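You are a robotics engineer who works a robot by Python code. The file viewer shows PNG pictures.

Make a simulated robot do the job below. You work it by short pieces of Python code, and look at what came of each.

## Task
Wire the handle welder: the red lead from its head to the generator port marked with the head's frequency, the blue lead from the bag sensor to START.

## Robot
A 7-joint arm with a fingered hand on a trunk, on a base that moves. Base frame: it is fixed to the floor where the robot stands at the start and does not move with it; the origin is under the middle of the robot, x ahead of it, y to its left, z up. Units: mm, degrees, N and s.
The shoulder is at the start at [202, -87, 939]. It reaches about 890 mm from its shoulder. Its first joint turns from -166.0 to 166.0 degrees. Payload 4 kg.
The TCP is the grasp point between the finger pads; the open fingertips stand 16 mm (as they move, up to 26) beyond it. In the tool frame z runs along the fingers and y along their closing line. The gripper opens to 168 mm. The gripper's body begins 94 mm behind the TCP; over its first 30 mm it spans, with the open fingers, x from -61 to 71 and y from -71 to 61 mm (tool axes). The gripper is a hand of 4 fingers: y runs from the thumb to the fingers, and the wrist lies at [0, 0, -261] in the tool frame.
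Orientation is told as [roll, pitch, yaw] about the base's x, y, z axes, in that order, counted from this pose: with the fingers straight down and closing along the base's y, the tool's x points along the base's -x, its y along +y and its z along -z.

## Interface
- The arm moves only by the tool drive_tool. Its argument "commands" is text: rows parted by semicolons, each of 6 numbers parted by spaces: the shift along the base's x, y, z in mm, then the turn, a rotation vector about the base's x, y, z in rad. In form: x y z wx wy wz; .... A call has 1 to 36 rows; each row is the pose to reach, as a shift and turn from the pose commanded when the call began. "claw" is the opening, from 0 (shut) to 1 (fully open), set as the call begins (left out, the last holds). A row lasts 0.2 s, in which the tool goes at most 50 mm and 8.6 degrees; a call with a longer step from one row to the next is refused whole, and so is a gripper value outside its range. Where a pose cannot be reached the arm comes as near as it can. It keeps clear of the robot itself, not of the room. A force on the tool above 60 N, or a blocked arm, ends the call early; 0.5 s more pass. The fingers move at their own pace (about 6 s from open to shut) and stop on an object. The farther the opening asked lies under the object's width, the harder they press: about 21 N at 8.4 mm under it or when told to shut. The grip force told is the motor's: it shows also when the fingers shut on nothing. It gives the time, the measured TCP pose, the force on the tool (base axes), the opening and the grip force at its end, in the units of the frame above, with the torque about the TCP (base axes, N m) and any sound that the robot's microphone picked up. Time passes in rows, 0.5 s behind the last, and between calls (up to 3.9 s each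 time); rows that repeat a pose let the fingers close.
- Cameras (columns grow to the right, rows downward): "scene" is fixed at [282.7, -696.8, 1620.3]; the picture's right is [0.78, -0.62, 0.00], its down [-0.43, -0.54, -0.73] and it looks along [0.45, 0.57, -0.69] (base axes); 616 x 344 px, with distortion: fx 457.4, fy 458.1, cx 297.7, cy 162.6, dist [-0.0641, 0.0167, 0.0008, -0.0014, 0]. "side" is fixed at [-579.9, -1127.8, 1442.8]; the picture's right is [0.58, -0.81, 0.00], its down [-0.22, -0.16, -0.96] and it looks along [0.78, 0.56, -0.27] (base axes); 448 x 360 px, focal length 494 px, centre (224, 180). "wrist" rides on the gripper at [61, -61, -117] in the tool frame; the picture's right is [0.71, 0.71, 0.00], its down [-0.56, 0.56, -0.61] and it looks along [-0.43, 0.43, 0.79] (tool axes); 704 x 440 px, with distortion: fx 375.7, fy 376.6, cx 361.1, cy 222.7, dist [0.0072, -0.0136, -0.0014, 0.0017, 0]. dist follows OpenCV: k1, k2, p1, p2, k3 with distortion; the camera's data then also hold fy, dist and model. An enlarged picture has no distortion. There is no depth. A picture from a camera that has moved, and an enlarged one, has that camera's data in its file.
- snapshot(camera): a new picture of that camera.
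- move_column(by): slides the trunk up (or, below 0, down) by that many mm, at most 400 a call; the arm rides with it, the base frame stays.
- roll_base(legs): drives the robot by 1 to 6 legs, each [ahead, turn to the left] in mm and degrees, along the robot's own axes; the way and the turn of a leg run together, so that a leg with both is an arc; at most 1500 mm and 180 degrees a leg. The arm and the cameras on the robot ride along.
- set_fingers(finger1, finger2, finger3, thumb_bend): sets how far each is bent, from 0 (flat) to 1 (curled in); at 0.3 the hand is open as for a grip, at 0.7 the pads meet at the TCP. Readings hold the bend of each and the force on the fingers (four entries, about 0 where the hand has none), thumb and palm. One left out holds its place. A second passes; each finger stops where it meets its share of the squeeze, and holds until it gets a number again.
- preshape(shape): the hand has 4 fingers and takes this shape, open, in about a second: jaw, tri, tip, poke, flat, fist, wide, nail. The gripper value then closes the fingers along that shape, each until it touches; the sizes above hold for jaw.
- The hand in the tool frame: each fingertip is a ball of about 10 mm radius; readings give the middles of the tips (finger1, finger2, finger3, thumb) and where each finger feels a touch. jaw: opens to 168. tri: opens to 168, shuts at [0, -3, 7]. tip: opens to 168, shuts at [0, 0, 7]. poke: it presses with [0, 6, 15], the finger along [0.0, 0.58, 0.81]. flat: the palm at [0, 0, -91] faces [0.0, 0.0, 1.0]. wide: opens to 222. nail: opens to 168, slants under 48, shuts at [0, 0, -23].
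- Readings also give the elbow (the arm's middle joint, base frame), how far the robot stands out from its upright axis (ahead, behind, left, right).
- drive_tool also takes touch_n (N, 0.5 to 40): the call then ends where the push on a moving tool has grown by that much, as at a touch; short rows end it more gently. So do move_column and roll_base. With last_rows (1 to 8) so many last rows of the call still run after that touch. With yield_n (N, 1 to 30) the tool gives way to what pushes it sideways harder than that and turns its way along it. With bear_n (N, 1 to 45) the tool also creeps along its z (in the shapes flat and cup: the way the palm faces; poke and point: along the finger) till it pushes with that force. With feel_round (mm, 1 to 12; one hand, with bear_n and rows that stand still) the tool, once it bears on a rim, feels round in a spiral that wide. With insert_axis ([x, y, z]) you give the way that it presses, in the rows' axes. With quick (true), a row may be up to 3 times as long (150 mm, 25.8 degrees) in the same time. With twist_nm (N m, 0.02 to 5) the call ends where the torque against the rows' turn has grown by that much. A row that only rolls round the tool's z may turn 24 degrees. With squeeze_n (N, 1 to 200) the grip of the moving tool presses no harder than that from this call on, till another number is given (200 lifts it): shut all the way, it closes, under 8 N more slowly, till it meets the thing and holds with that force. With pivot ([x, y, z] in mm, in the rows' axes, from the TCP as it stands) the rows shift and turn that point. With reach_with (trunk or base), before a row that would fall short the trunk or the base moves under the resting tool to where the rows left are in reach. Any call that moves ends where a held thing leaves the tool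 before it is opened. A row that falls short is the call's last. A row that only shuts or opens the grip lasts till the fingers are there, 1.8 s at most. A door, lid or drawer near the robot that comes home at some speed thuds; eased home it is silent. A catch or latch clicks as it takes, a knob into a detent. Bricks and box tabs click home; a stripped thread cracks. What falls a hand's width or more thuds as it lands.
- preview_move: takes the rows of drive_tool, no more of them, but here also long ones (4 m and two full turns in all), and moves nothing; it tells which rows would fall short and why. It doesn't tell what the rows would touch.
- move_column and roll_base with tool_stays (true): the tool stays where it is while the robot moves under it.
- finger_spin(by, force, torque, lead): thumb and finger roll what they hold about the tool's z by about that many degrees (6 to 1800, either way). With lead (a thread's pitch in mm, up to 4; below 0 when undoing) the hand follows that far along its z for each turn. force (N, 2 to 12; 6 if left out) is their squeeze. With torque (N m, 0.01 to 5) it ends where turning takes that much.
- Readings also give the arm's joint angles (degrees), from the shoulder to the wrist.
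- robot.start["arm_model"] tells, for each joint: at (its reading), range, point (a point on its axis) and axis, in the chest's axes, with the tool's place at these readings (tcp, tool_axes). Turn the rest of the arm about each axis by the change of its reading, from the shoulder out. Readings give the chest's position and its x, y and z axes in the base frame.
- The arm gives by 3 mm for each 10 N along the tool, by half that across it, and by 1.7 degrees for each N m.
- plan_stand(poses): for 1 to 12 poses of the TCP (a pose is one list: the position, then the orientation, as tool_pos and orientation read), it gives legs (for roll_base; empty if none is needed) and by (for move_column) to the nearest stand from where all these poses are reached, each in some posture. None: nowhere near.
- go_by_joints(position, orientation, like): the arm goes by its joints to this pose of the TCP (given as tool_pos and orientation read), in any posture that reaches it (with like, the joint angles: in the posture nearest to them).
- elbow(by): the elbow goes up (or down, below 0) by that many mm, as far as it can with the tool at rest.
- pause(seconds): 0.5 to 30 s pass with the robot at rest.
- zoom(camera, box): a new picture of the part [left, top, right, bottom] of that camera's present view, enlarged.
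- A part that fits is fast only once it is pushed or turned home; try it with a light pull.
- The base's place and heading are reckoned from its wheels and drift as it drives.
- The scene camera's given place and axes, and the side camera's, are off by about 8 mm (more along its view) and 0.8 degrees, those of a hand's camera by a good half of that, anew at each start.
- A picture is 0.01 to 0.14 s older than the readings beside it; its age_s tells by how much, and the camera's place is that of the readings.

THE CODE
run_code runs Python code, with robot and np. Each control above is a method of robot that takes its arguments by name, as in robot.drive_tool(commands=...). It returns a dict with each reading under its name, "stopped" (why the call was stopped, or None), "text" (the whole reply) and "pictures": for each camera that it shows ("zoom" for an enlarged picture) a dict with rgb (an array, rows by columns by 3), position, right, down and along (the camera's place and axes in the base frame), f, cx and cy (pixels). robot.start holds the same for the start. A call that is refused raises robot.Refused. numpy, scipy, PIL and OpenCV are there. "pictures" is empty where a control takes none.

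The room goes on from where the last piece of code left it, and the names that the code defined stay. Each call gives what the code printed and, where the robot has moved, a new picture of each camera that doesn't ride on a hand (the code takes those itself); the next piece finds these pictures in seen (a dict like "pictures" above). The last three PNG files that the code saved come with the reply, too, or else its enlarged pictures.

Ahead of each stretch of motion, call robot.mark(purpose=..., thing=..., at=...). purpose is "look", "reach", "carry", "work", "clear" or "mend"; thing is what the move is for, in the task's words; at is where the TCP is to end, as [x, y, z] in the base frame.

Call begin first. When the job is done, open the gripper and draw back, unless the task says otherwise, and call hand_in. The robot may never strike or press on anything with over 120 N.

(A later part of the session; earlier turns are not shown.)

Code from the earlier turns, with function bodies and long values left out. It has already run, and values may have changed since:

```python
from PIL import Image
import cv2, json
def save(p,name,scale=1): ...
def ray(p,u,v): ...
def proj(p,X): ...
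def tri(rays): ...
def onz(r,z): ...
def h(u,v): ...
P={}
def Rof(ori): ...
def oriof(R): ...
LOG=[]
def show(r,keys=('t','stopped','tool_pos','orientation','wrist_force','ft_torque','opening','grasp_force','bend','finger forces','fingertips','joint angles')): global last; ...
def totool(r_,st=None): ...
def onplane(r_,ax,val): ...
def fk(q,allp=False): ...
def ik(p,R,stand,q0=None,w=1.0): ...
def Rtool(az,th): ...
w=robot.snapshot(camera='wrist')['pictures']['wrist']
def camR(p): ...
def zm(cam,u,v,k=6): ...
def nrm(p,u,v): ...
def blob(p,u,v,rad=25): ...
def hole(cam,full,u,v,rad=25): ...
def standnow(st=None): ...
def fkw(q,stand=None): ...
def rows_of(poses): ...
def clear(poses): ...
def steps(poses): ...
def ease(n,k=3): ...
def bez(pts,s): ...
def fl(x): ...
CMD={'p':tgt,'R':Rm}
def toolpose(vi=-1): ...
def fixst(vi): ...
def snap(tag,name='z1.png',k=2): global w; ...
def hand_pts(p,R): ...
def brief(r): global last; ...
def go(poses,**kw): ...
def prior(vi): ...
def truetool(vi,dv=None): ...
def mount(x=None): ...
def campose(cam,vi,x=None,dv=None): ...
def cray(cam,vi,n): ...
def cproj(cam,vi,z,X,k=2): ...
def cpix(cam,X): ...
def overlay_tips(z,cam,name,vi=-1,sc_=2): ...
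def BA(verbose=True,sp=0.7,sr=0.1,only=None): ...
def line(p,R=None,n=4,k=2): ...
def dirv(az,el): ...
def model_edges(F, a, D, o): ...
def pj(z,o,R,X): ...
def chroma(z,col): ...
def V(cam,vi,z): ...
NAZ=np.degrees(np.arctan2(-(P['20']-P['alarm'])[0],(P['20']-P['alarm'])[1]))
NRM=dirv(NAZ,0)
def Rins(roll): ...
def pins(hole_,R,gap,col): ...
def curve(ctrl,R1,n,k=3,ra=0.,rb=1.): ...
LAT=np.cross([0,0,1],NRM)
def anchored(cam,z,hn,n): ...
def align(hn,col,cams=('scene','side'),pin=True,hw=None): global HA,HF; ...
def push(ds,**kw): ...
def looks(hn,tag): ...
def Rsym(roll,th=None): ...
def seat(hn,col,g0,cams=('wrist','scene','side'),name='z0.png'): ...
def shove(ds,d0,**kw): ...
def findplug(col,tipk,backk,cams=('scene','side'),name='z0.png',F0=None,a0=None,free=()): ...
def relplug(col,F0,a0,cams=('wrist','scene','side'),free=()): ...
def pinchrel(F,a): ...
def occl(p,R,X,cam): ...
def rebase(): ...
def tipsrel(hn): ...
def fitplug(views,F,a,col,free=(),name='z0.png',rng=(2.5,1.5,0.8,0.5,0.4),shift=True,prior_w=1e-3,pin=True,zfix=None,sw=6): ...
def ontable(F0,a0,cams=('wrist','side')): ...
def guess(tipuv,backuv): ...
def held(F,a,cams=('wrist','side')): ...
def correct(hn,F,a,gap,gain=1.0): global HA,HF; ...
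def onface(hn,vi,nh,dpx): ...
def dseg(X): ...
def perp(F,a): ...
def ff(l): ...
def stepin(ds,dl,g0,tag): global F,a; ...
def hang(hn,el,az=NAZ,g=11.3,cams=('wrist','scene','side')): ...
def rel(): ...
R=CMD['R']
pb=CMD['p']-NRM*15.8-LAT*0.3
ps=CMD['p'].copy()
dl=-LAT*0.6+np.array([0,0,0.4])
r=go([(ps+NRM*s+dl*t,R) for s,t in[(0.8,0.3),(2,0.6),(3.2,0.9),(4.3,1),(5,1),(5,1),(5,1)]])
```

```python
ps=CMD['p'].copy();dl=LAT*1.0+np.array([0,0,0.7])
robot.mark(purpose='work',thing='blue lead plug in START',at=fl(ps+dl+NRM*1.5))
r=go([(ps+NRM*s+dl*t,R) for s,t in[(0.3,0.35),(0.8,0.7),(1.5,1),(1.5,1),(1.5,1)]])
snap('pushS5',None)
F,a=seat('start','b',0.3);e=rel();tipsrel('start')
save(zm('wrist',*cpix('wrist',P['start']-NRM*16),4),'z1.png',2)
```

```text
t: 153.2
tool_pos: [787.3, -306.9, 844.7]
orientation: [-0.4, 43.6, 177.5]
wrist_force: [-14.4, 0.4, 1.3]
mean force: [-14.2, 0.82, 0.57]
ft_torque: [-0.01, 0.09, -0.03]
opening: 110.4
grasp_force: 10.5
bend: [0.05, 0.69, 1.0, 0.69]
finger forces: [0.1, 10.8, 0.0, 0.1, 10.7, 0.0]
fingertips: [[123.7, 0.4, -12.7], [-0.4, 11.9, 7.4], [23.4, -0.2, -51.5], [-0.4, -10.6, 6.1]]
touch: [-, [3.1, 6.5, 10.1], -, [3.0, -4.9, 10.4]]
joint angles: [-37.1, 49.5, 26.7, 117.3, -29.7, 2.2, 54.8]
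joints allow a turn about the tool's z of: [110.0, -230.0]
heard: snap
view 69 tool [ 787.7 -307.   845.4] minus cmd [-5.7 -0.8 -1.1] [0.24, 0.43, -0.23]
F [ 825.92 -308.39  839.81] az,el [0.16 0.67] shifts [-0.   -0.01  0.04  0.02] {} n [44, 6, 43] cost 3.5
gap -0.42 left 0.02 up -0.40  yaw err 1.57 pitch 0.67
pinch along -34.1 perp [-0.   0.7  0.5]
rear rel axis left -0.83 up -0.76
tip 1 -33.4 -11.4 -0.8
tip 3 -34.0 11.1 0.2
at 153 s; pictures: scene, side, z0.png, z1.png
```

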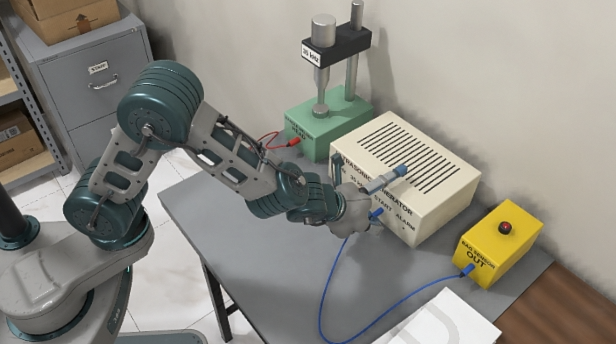

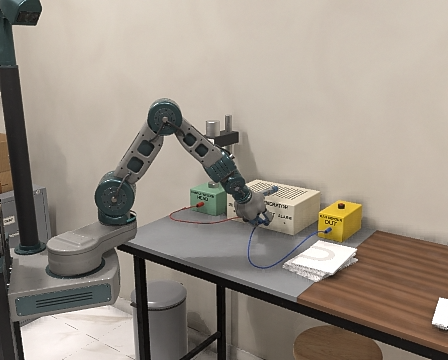

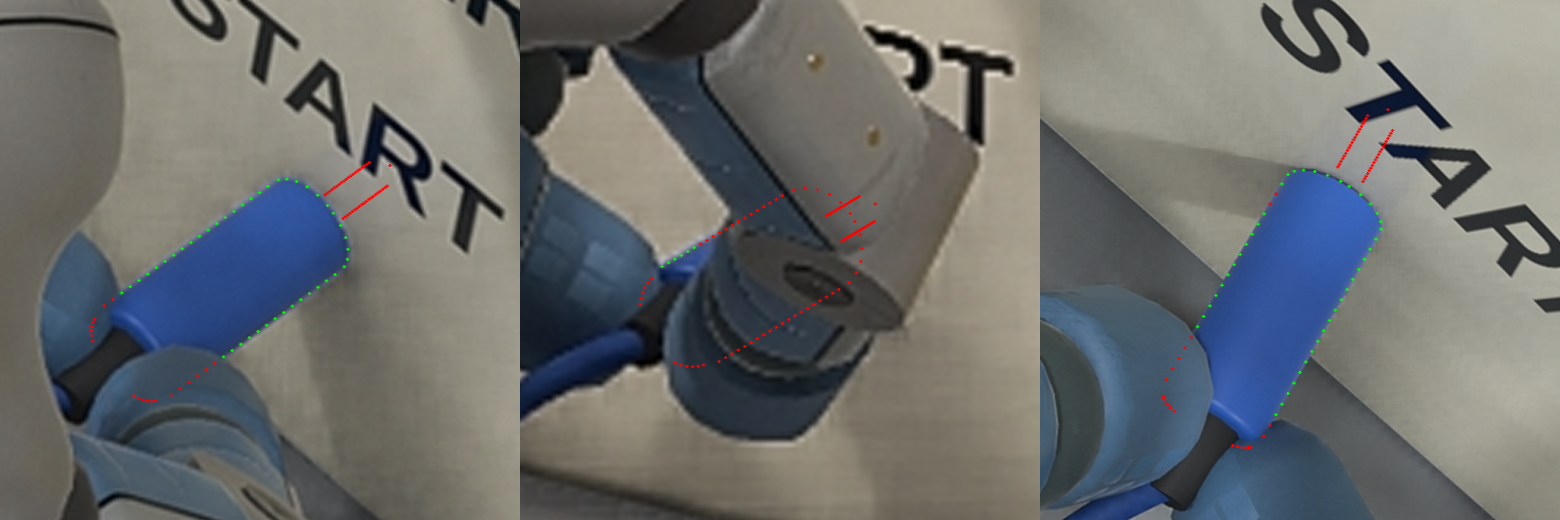

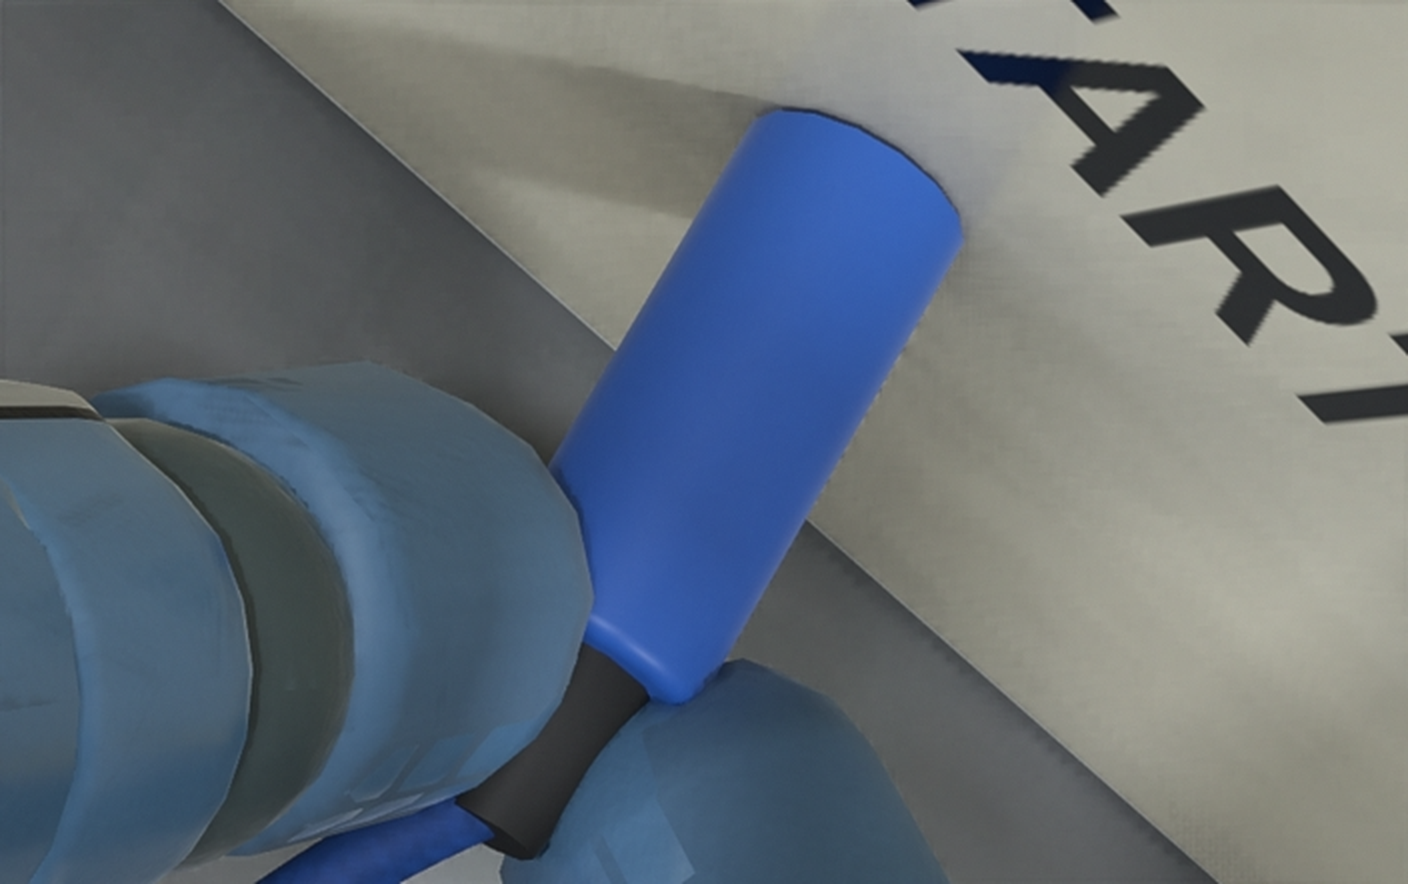

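```python
pe=CMD['p']-NRM*9+np.array([0,0,-0.8])
robot.mark(purpose='work',thing='blue lead plug in START',at=fl(pe))
r=go(line(pe,R,4))
snap('pullS',None)
F,a=seat('start','b',0.3)
if -(F-P['start'])@NRM<1.0:
    pz=pe+np.array([-150,0,190.])
    robot.mark(purpose='clear',thing='blue lead plug in START',at=fl(pz))
    r=robot.set_fingers(finger2=0.6,thumb_bend=0.6);brief(r)
    path=curve([pe+np.array([-15,0,70.]),pz],Rtool(NAZ,30),11,3,0.3,1)
    print(steps(path),clear(path),robot.preview_move(commands=rows_of(path))['text'])
    snap('relS')
```

```text
t: 154.5
tool_pos: [784.7, -305.6, 846.0]
orientation: [-0.3, 44.2, 177.9]
wrist_force: [0.9, 0.8, 1.8]
ft_torque: [0.01, 0.0, -0.05]
opening: 110.9
grasp_force: 3.3
bend: [0.05, 0.68, 1.0, 0.7]
finger forces: [0.0, 4.1, 0.1, 0.1, 3.8, 0.1]
fingertips: [[123.7, 0.4, -12.7], [-0.4, 11.9, 7.4], [23.4, -0.2, -51.5], [-0.4, -10.9, 9.5]]
touch: [-, [0.1, 3.4, 9.3], -, [1.0, -4.1, 10.3]]
joint angles: [-37.0, 50.1, 26.1, 118.7, -30.5, 1.3, 53.7]
joints allow a turn about the tool's z of: [110.0, -230.0]
view 70 tool [ 785.5 -306.5  845.5] minus cmd [ 1.1 -0.4 -0.2] [0.1, -0.19, -0.11]
F [ 825.64 -308.32  840.28] az,el [-1.83  1.69] shifts [-0.01 -0.02 -0.01  0.03] {} n [46, 3, 43] cost 2.1
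gap -0.14 left 0.08 up 0.07  yaw err -0.42 pitch 1.69
t: 155.9
tool_pos: [784.6, -305.8, 845.9]
orientation: [-0.3, 44.1, 177.9]
wrist_force: [-0.1, -0.9, 0.1]
mean force: [0.39, -0.32, 0.14]
ft_torque: [-0.02, -0.01, 0.0]
opening: 113.8
grasp_force: 0.1
bend: [0.05, 0.61, 1.0, 0.6]
finger forces: [0.1, 0.0, 0.0, 0.1, 0.1, 0.0]
fingertips: [[123.7, 0.4, -12.7], [0.5, 28.0, 6.7], [23.4, -0.2, -51.5], [0.5, -30.6, 6.8]]
joint angles: [-37.0, 50.0, 26.1, 118.6, -30.4, 1.5, 53.8]
(np.float64(35.62108159568773), np.float64(2.2236319502676216)) {'gen': (24, 5), 'headbase': (171, 7), 'block': (205, 3), 'horn': (220, 3), 'sens': (146, 6), 'btn': (202, 0), 'paper': (148, 6), 'table': (36, 5)} every row is in reach
fingertips at the last pose, as now bent (base frame): [[736.0, -310.0, 1107.0], [637.0, -335.0, 1029.0], [629.0, -307.0, 1092.0], [639.0, -276.0, 1029.0]]
view 71 tool [ 785.6 -306.2  845.7] minus cmd [ 1.2 -0.1 -0. ] [0.12, -0.05, -0.05]
at 156 s; pictures: scene, side, z0.png, z1.png
```

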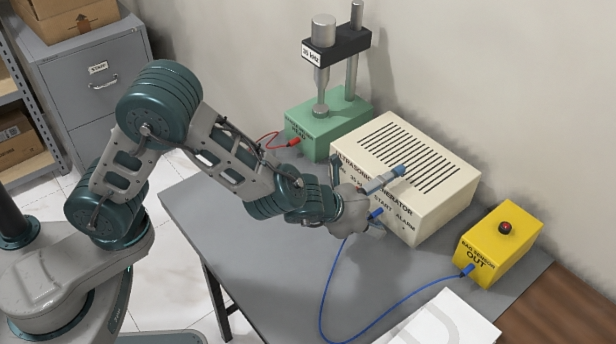

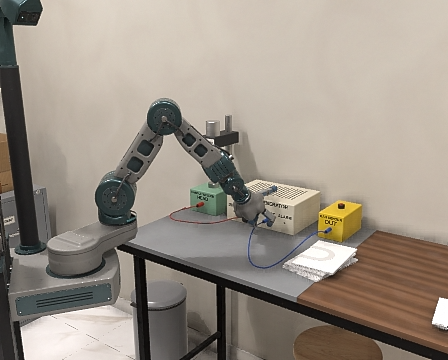

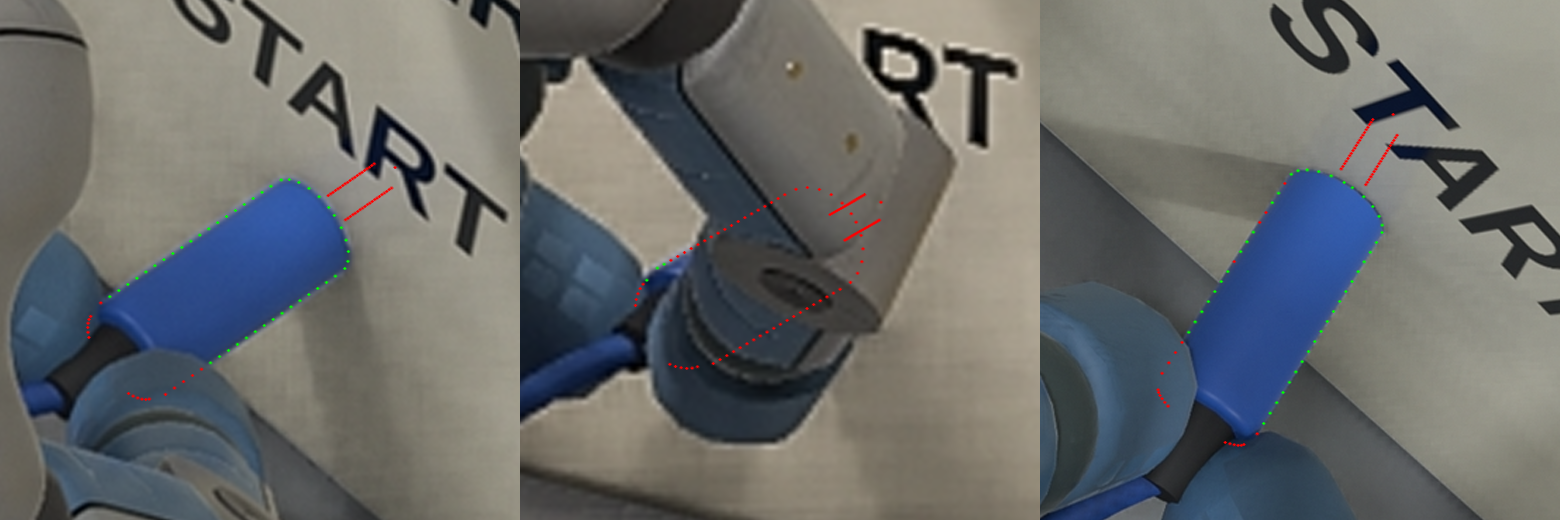

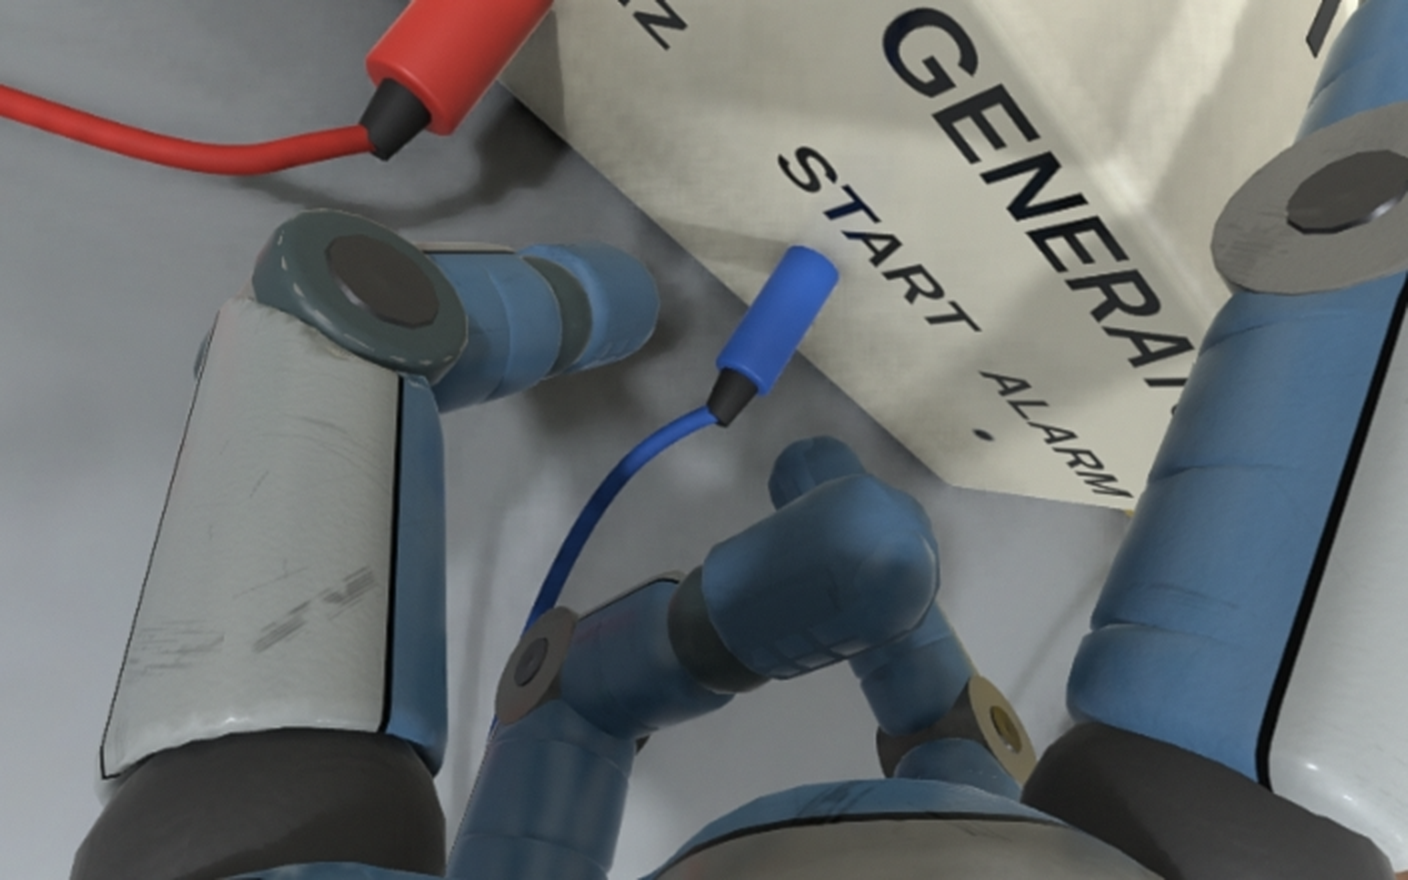

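```python
p1=CMD['p']+np.array([-30,0,95.])
robot.mark(purpose='clear',thing='blue lead plug in START',at=fl(pz))
r=go(curve([CMD['p']+np.array([-3,0,50.]),p1],Rtool(NAZ,41),5,2,0.3,1))
r=go(line(pz,Rtool(NAZ,30),8,2),claw=1.0)
snap('end',None)
tiles=[]
for cam in('side','scene'):
    tiles.append(np.hstack([cv2.resize((lambda z:z[:, (z.shape[1]-z.shape[0])//2:][:, :z.shape[0]])(zm(cam,*cpix(cam,P[hn]-NRM*5+np.array([0,0,10])),6)['rgb']),(440,440),interpolation=cv2.INTER_CUBIC) for hn in('head','35','start','out')]))
Image.fromarray(np.vstack(tiles)).save('z0.png')
save(w,'z1.png',2)
save(zm('side',*cpix('side',np.array([800,-260,900.])),2),'z2.png',3)
```

```text
t: 157.4
tool_pos: [754.8, -306.8, 940.9]
orientation: [-0.3, 40.9, 178.2]
wrist_force: [0.0, -0.2, 0.3]
ft_torque: [0.01, 0.01, 0.02]
opening: 113.8
grasp_force: 0.0
bend: [0.05, 0.6, 1.0, 0.6]
finger forces: [0.1, 0.0, 0.0, 0.0, 0.0, 0.0]
fingertips: [[123.7, 0.4, -12.7], [0.2, 30.3, 6.5], [23.4, -0.2, -51.5], [0.5, -30.6, 6.8]]
joint angles: [-35.0, 50.6, 9.0, 117.4, -32.4, 20.8, 61.4]
joints allow a turn about the tool's z of: [110.0, -240.0]
t: 159.6
tool_pos: [634.0, -307.5, 1034.8]
orientation: [0.0, 29.9, 178.2]
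wrist_force: [-0.3, 0.4, 0.1]
ft_torque: [0.0, 0.04, 0.02]
opening: 167.1
grasp_force: 0.0
bend: [0.05, 0.3, 0.04, 0.31]
finger forces: [0.0, 0.0, 0.1, 0.0, 0.0, 0.0]
fingertips: [[123.7, 0.4, -12.7], [-0.2, 93.7, 6.6], [-124.0, 0.8, -13.3], [0.0, -92.5, 6.8]]
joint angles: [-26.4, 55.8, -11.8, 114.0, -47.8, 53.1, 71.7]
joints allow a turn about the tool's z of: [100.0, -240.0]
view 72 tool [ 634.4 -306.2 1036.1] minus cmd [ 0.  -0.2  0.3] [0.07, 0.13, -0.24]
at 160 s; pictures: scene, side, z0.png, z1.png, z2.png
```

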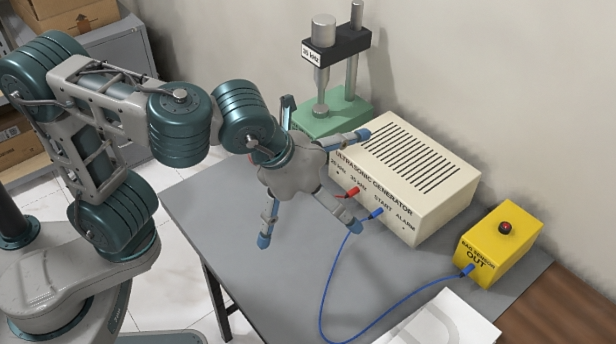

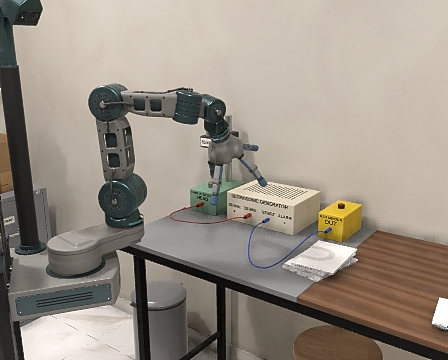

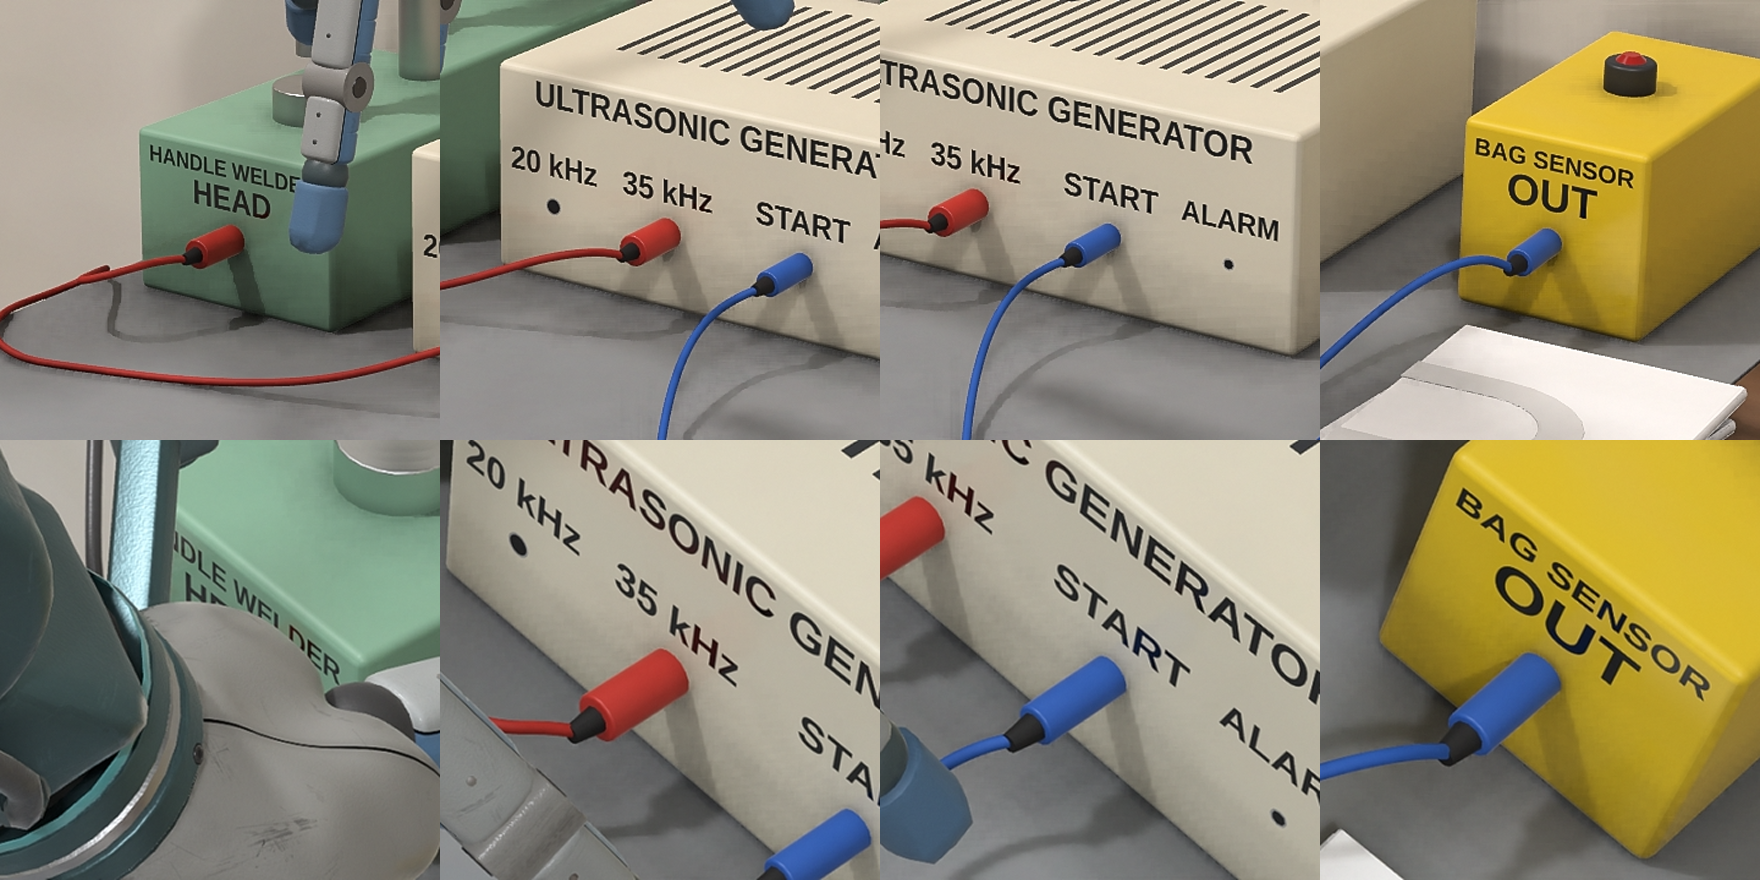

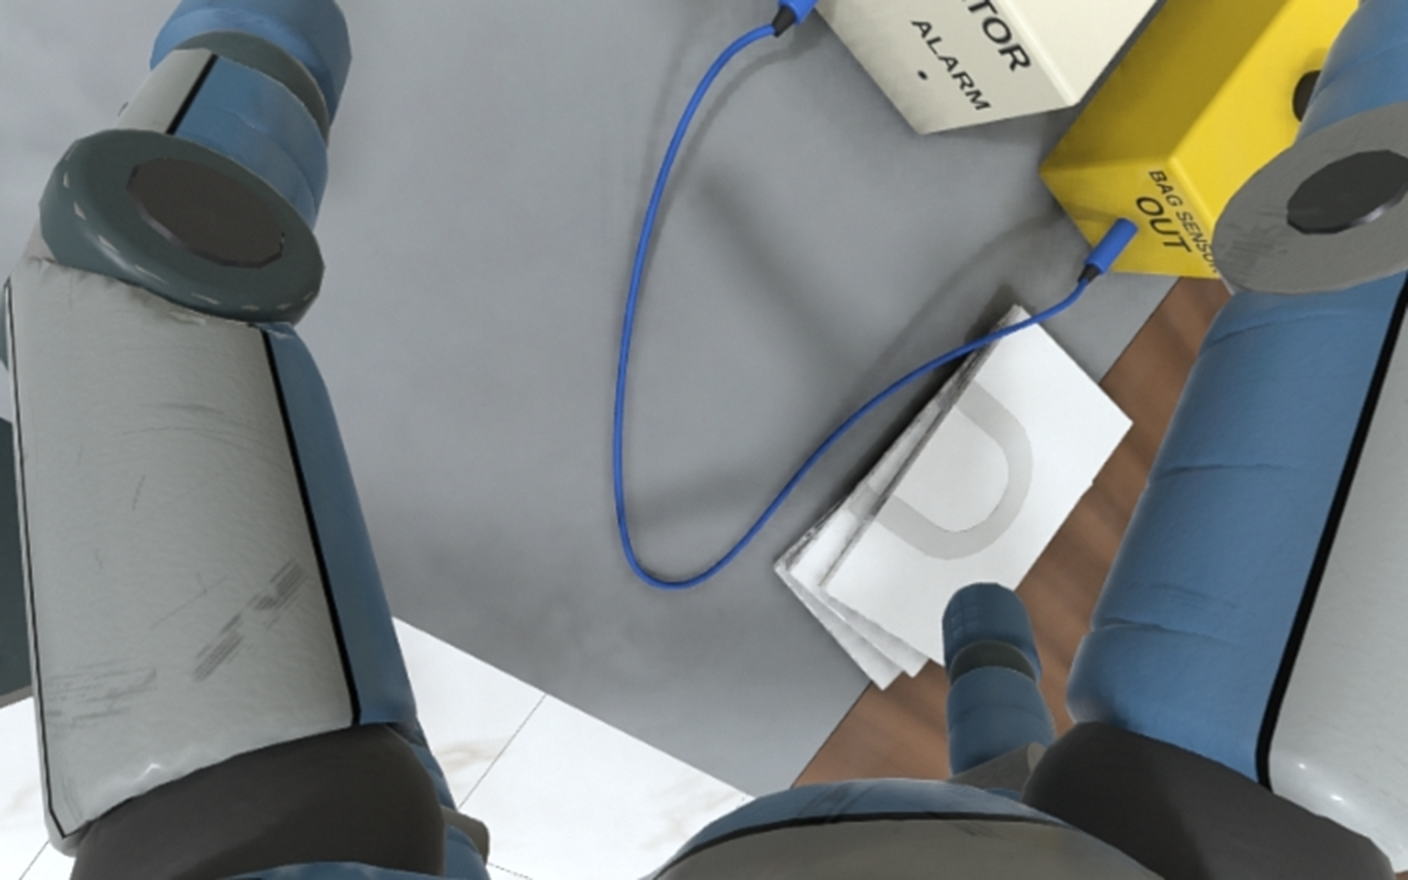

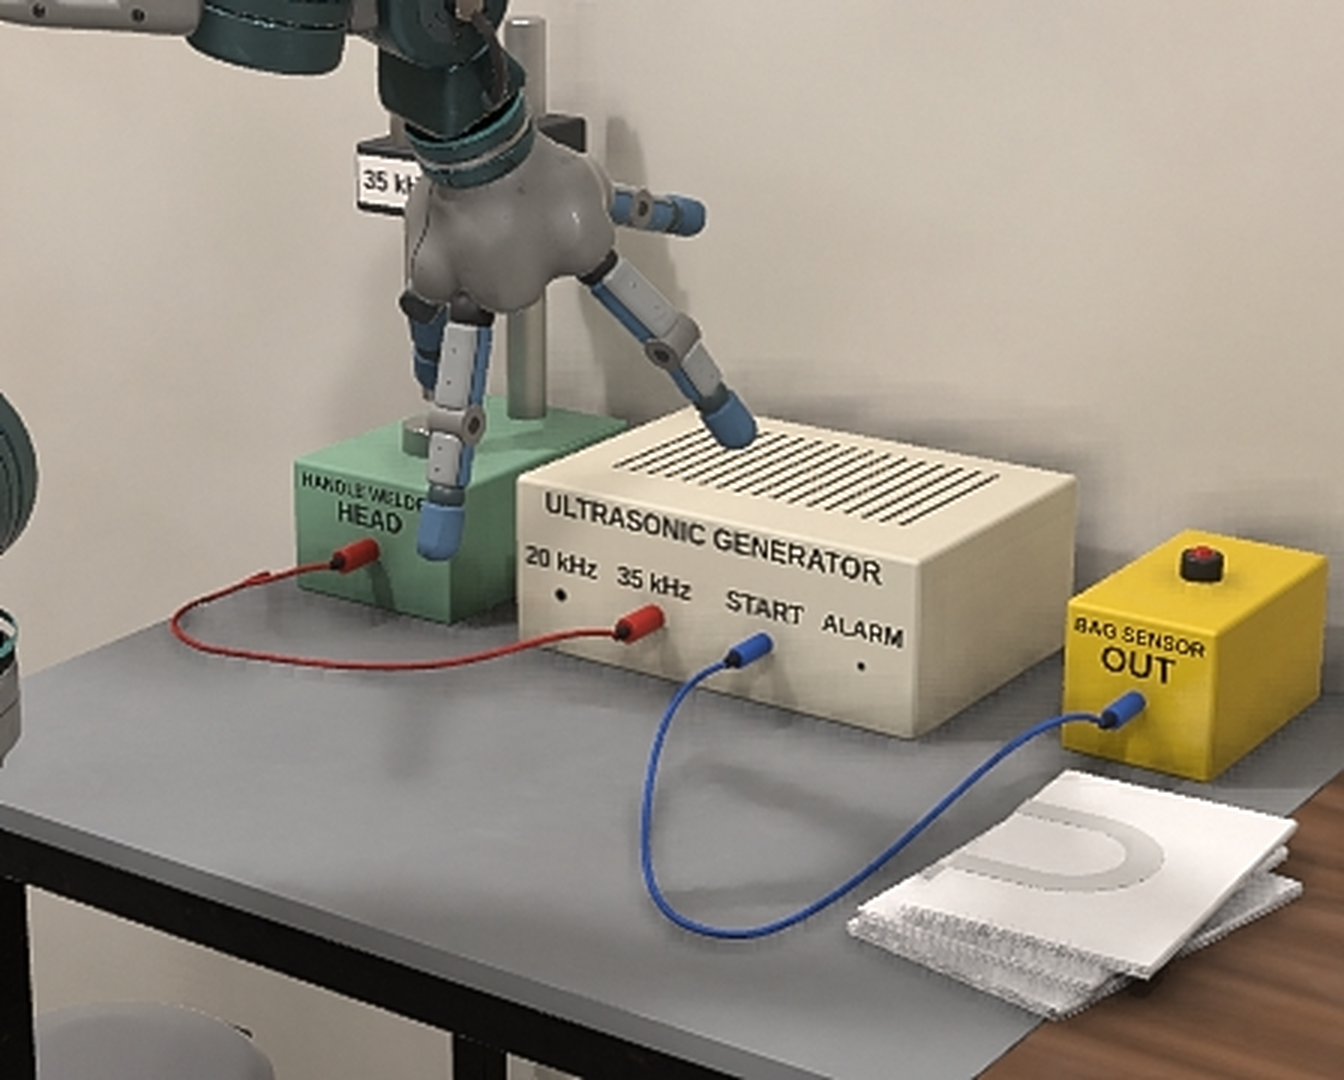

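```python
ims=[]
for hn,col,cams in[('head','r',('side',)),('35','r',('scene','side')),('start','b',('scene','side')),('out','b',('scene','side'))]:
    vs=[V(c,-1,zm(c,*cpix(c,P[hn]-NRM*12),6)) for c in cams]
    F,a=fitplug(vs,P[hn]-NRM*0.3,NRM,col,name='t.png',pin=False,shift=False,rng=(1.5,1,0.8,0.5,0.4),prior_w=1e-3 if len(cams)>1 else 1.0);d=F-P[hn]
    print(hn,'gap %.2f left %.2f up %.2f'%(-d@NRM,d@LAT,d[2]))
    ims.append(np.array(Image.open('t.png'))[:,:520])
Image.fromarray(np.hstack(ims)).save('t.png')
save(zm('wrist',*cpix('wrist',P['out']-NRM*10),6),'z1.png',2)
print([(l['t'],[x for x in l['text'].split('\n') if x.startswith('heard')]) for l in LOG if 'heard' in l['text']])
```

```text
F [832.64 -14.72 840.32] az,el [-1.02  0.37] shifts [] {} n [64] cost 1.4
head gap 0.02 left -0.18 up 0.10
F [ 827.7 -231.6  840.2] az,el [-1.52  0.36] shifts [0. 0.] {} n [64, 64] cost 6.4
35 gap -0.34 left 0.10 up 0.02
F [ 825.68 -308.22  840.06] az,el [-2.31  0.95] shifts [0. 0.] {} n [59, 43] cost 1.6
start gap -0.18 left 0.19 up -0.15
F [ 859.61 -523.51  840.54] az,el [-2.52  2.62] shifts [ 0. -0.] {} n [20, 14] cost 2.0
out gap 0.34 left -0.00 up 0.27
[(40.1, ['heard: snap']), (62.6, ['heard: snap']), (114.0, ['heard: snap']), (153.2, ['heard: snap'])]
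at 160 s; pictures: z1.png
```

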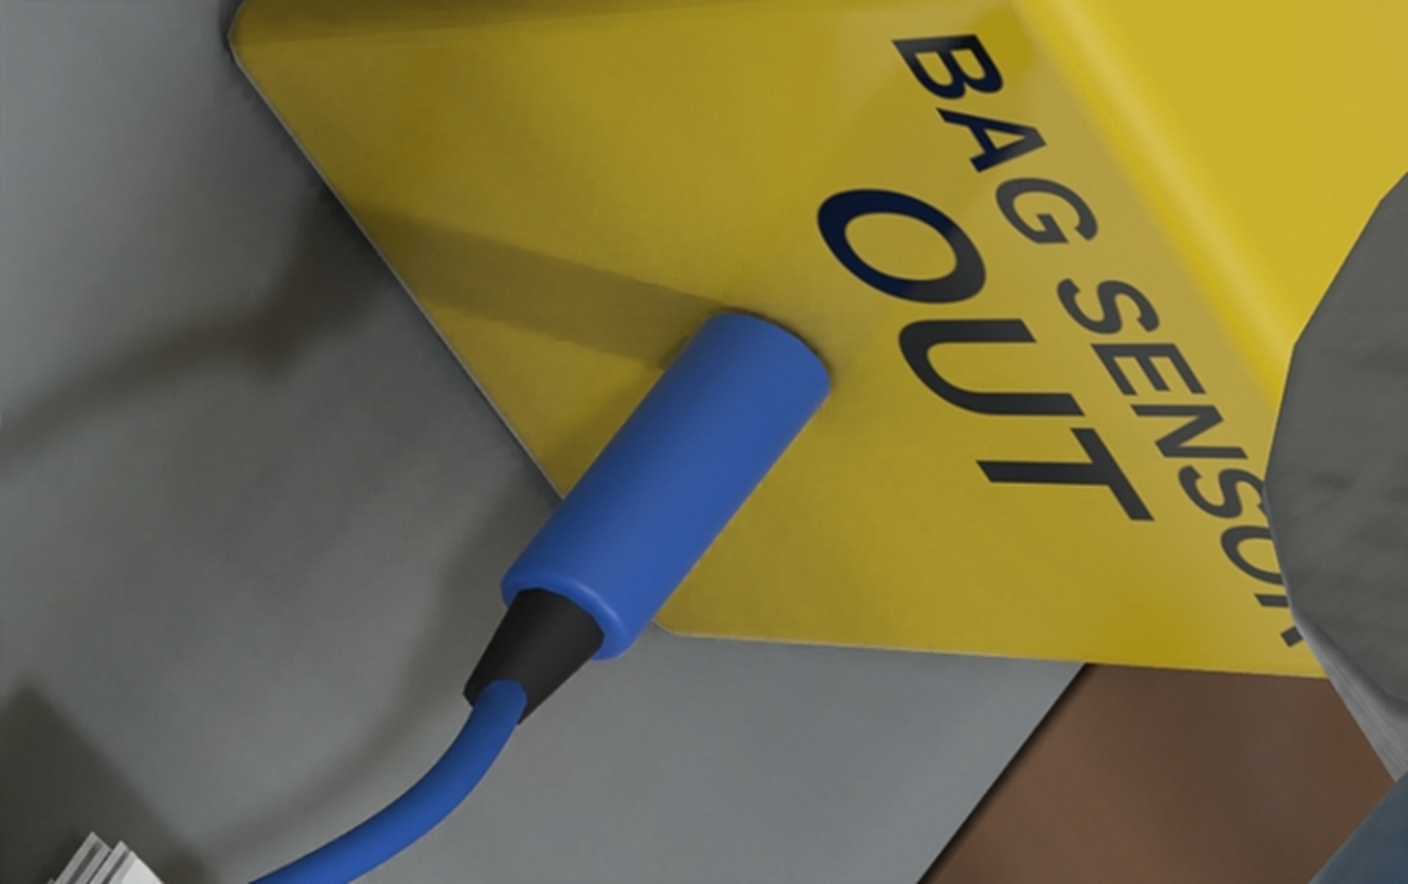

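Request:
hand_in()

```text
Handed in.
```

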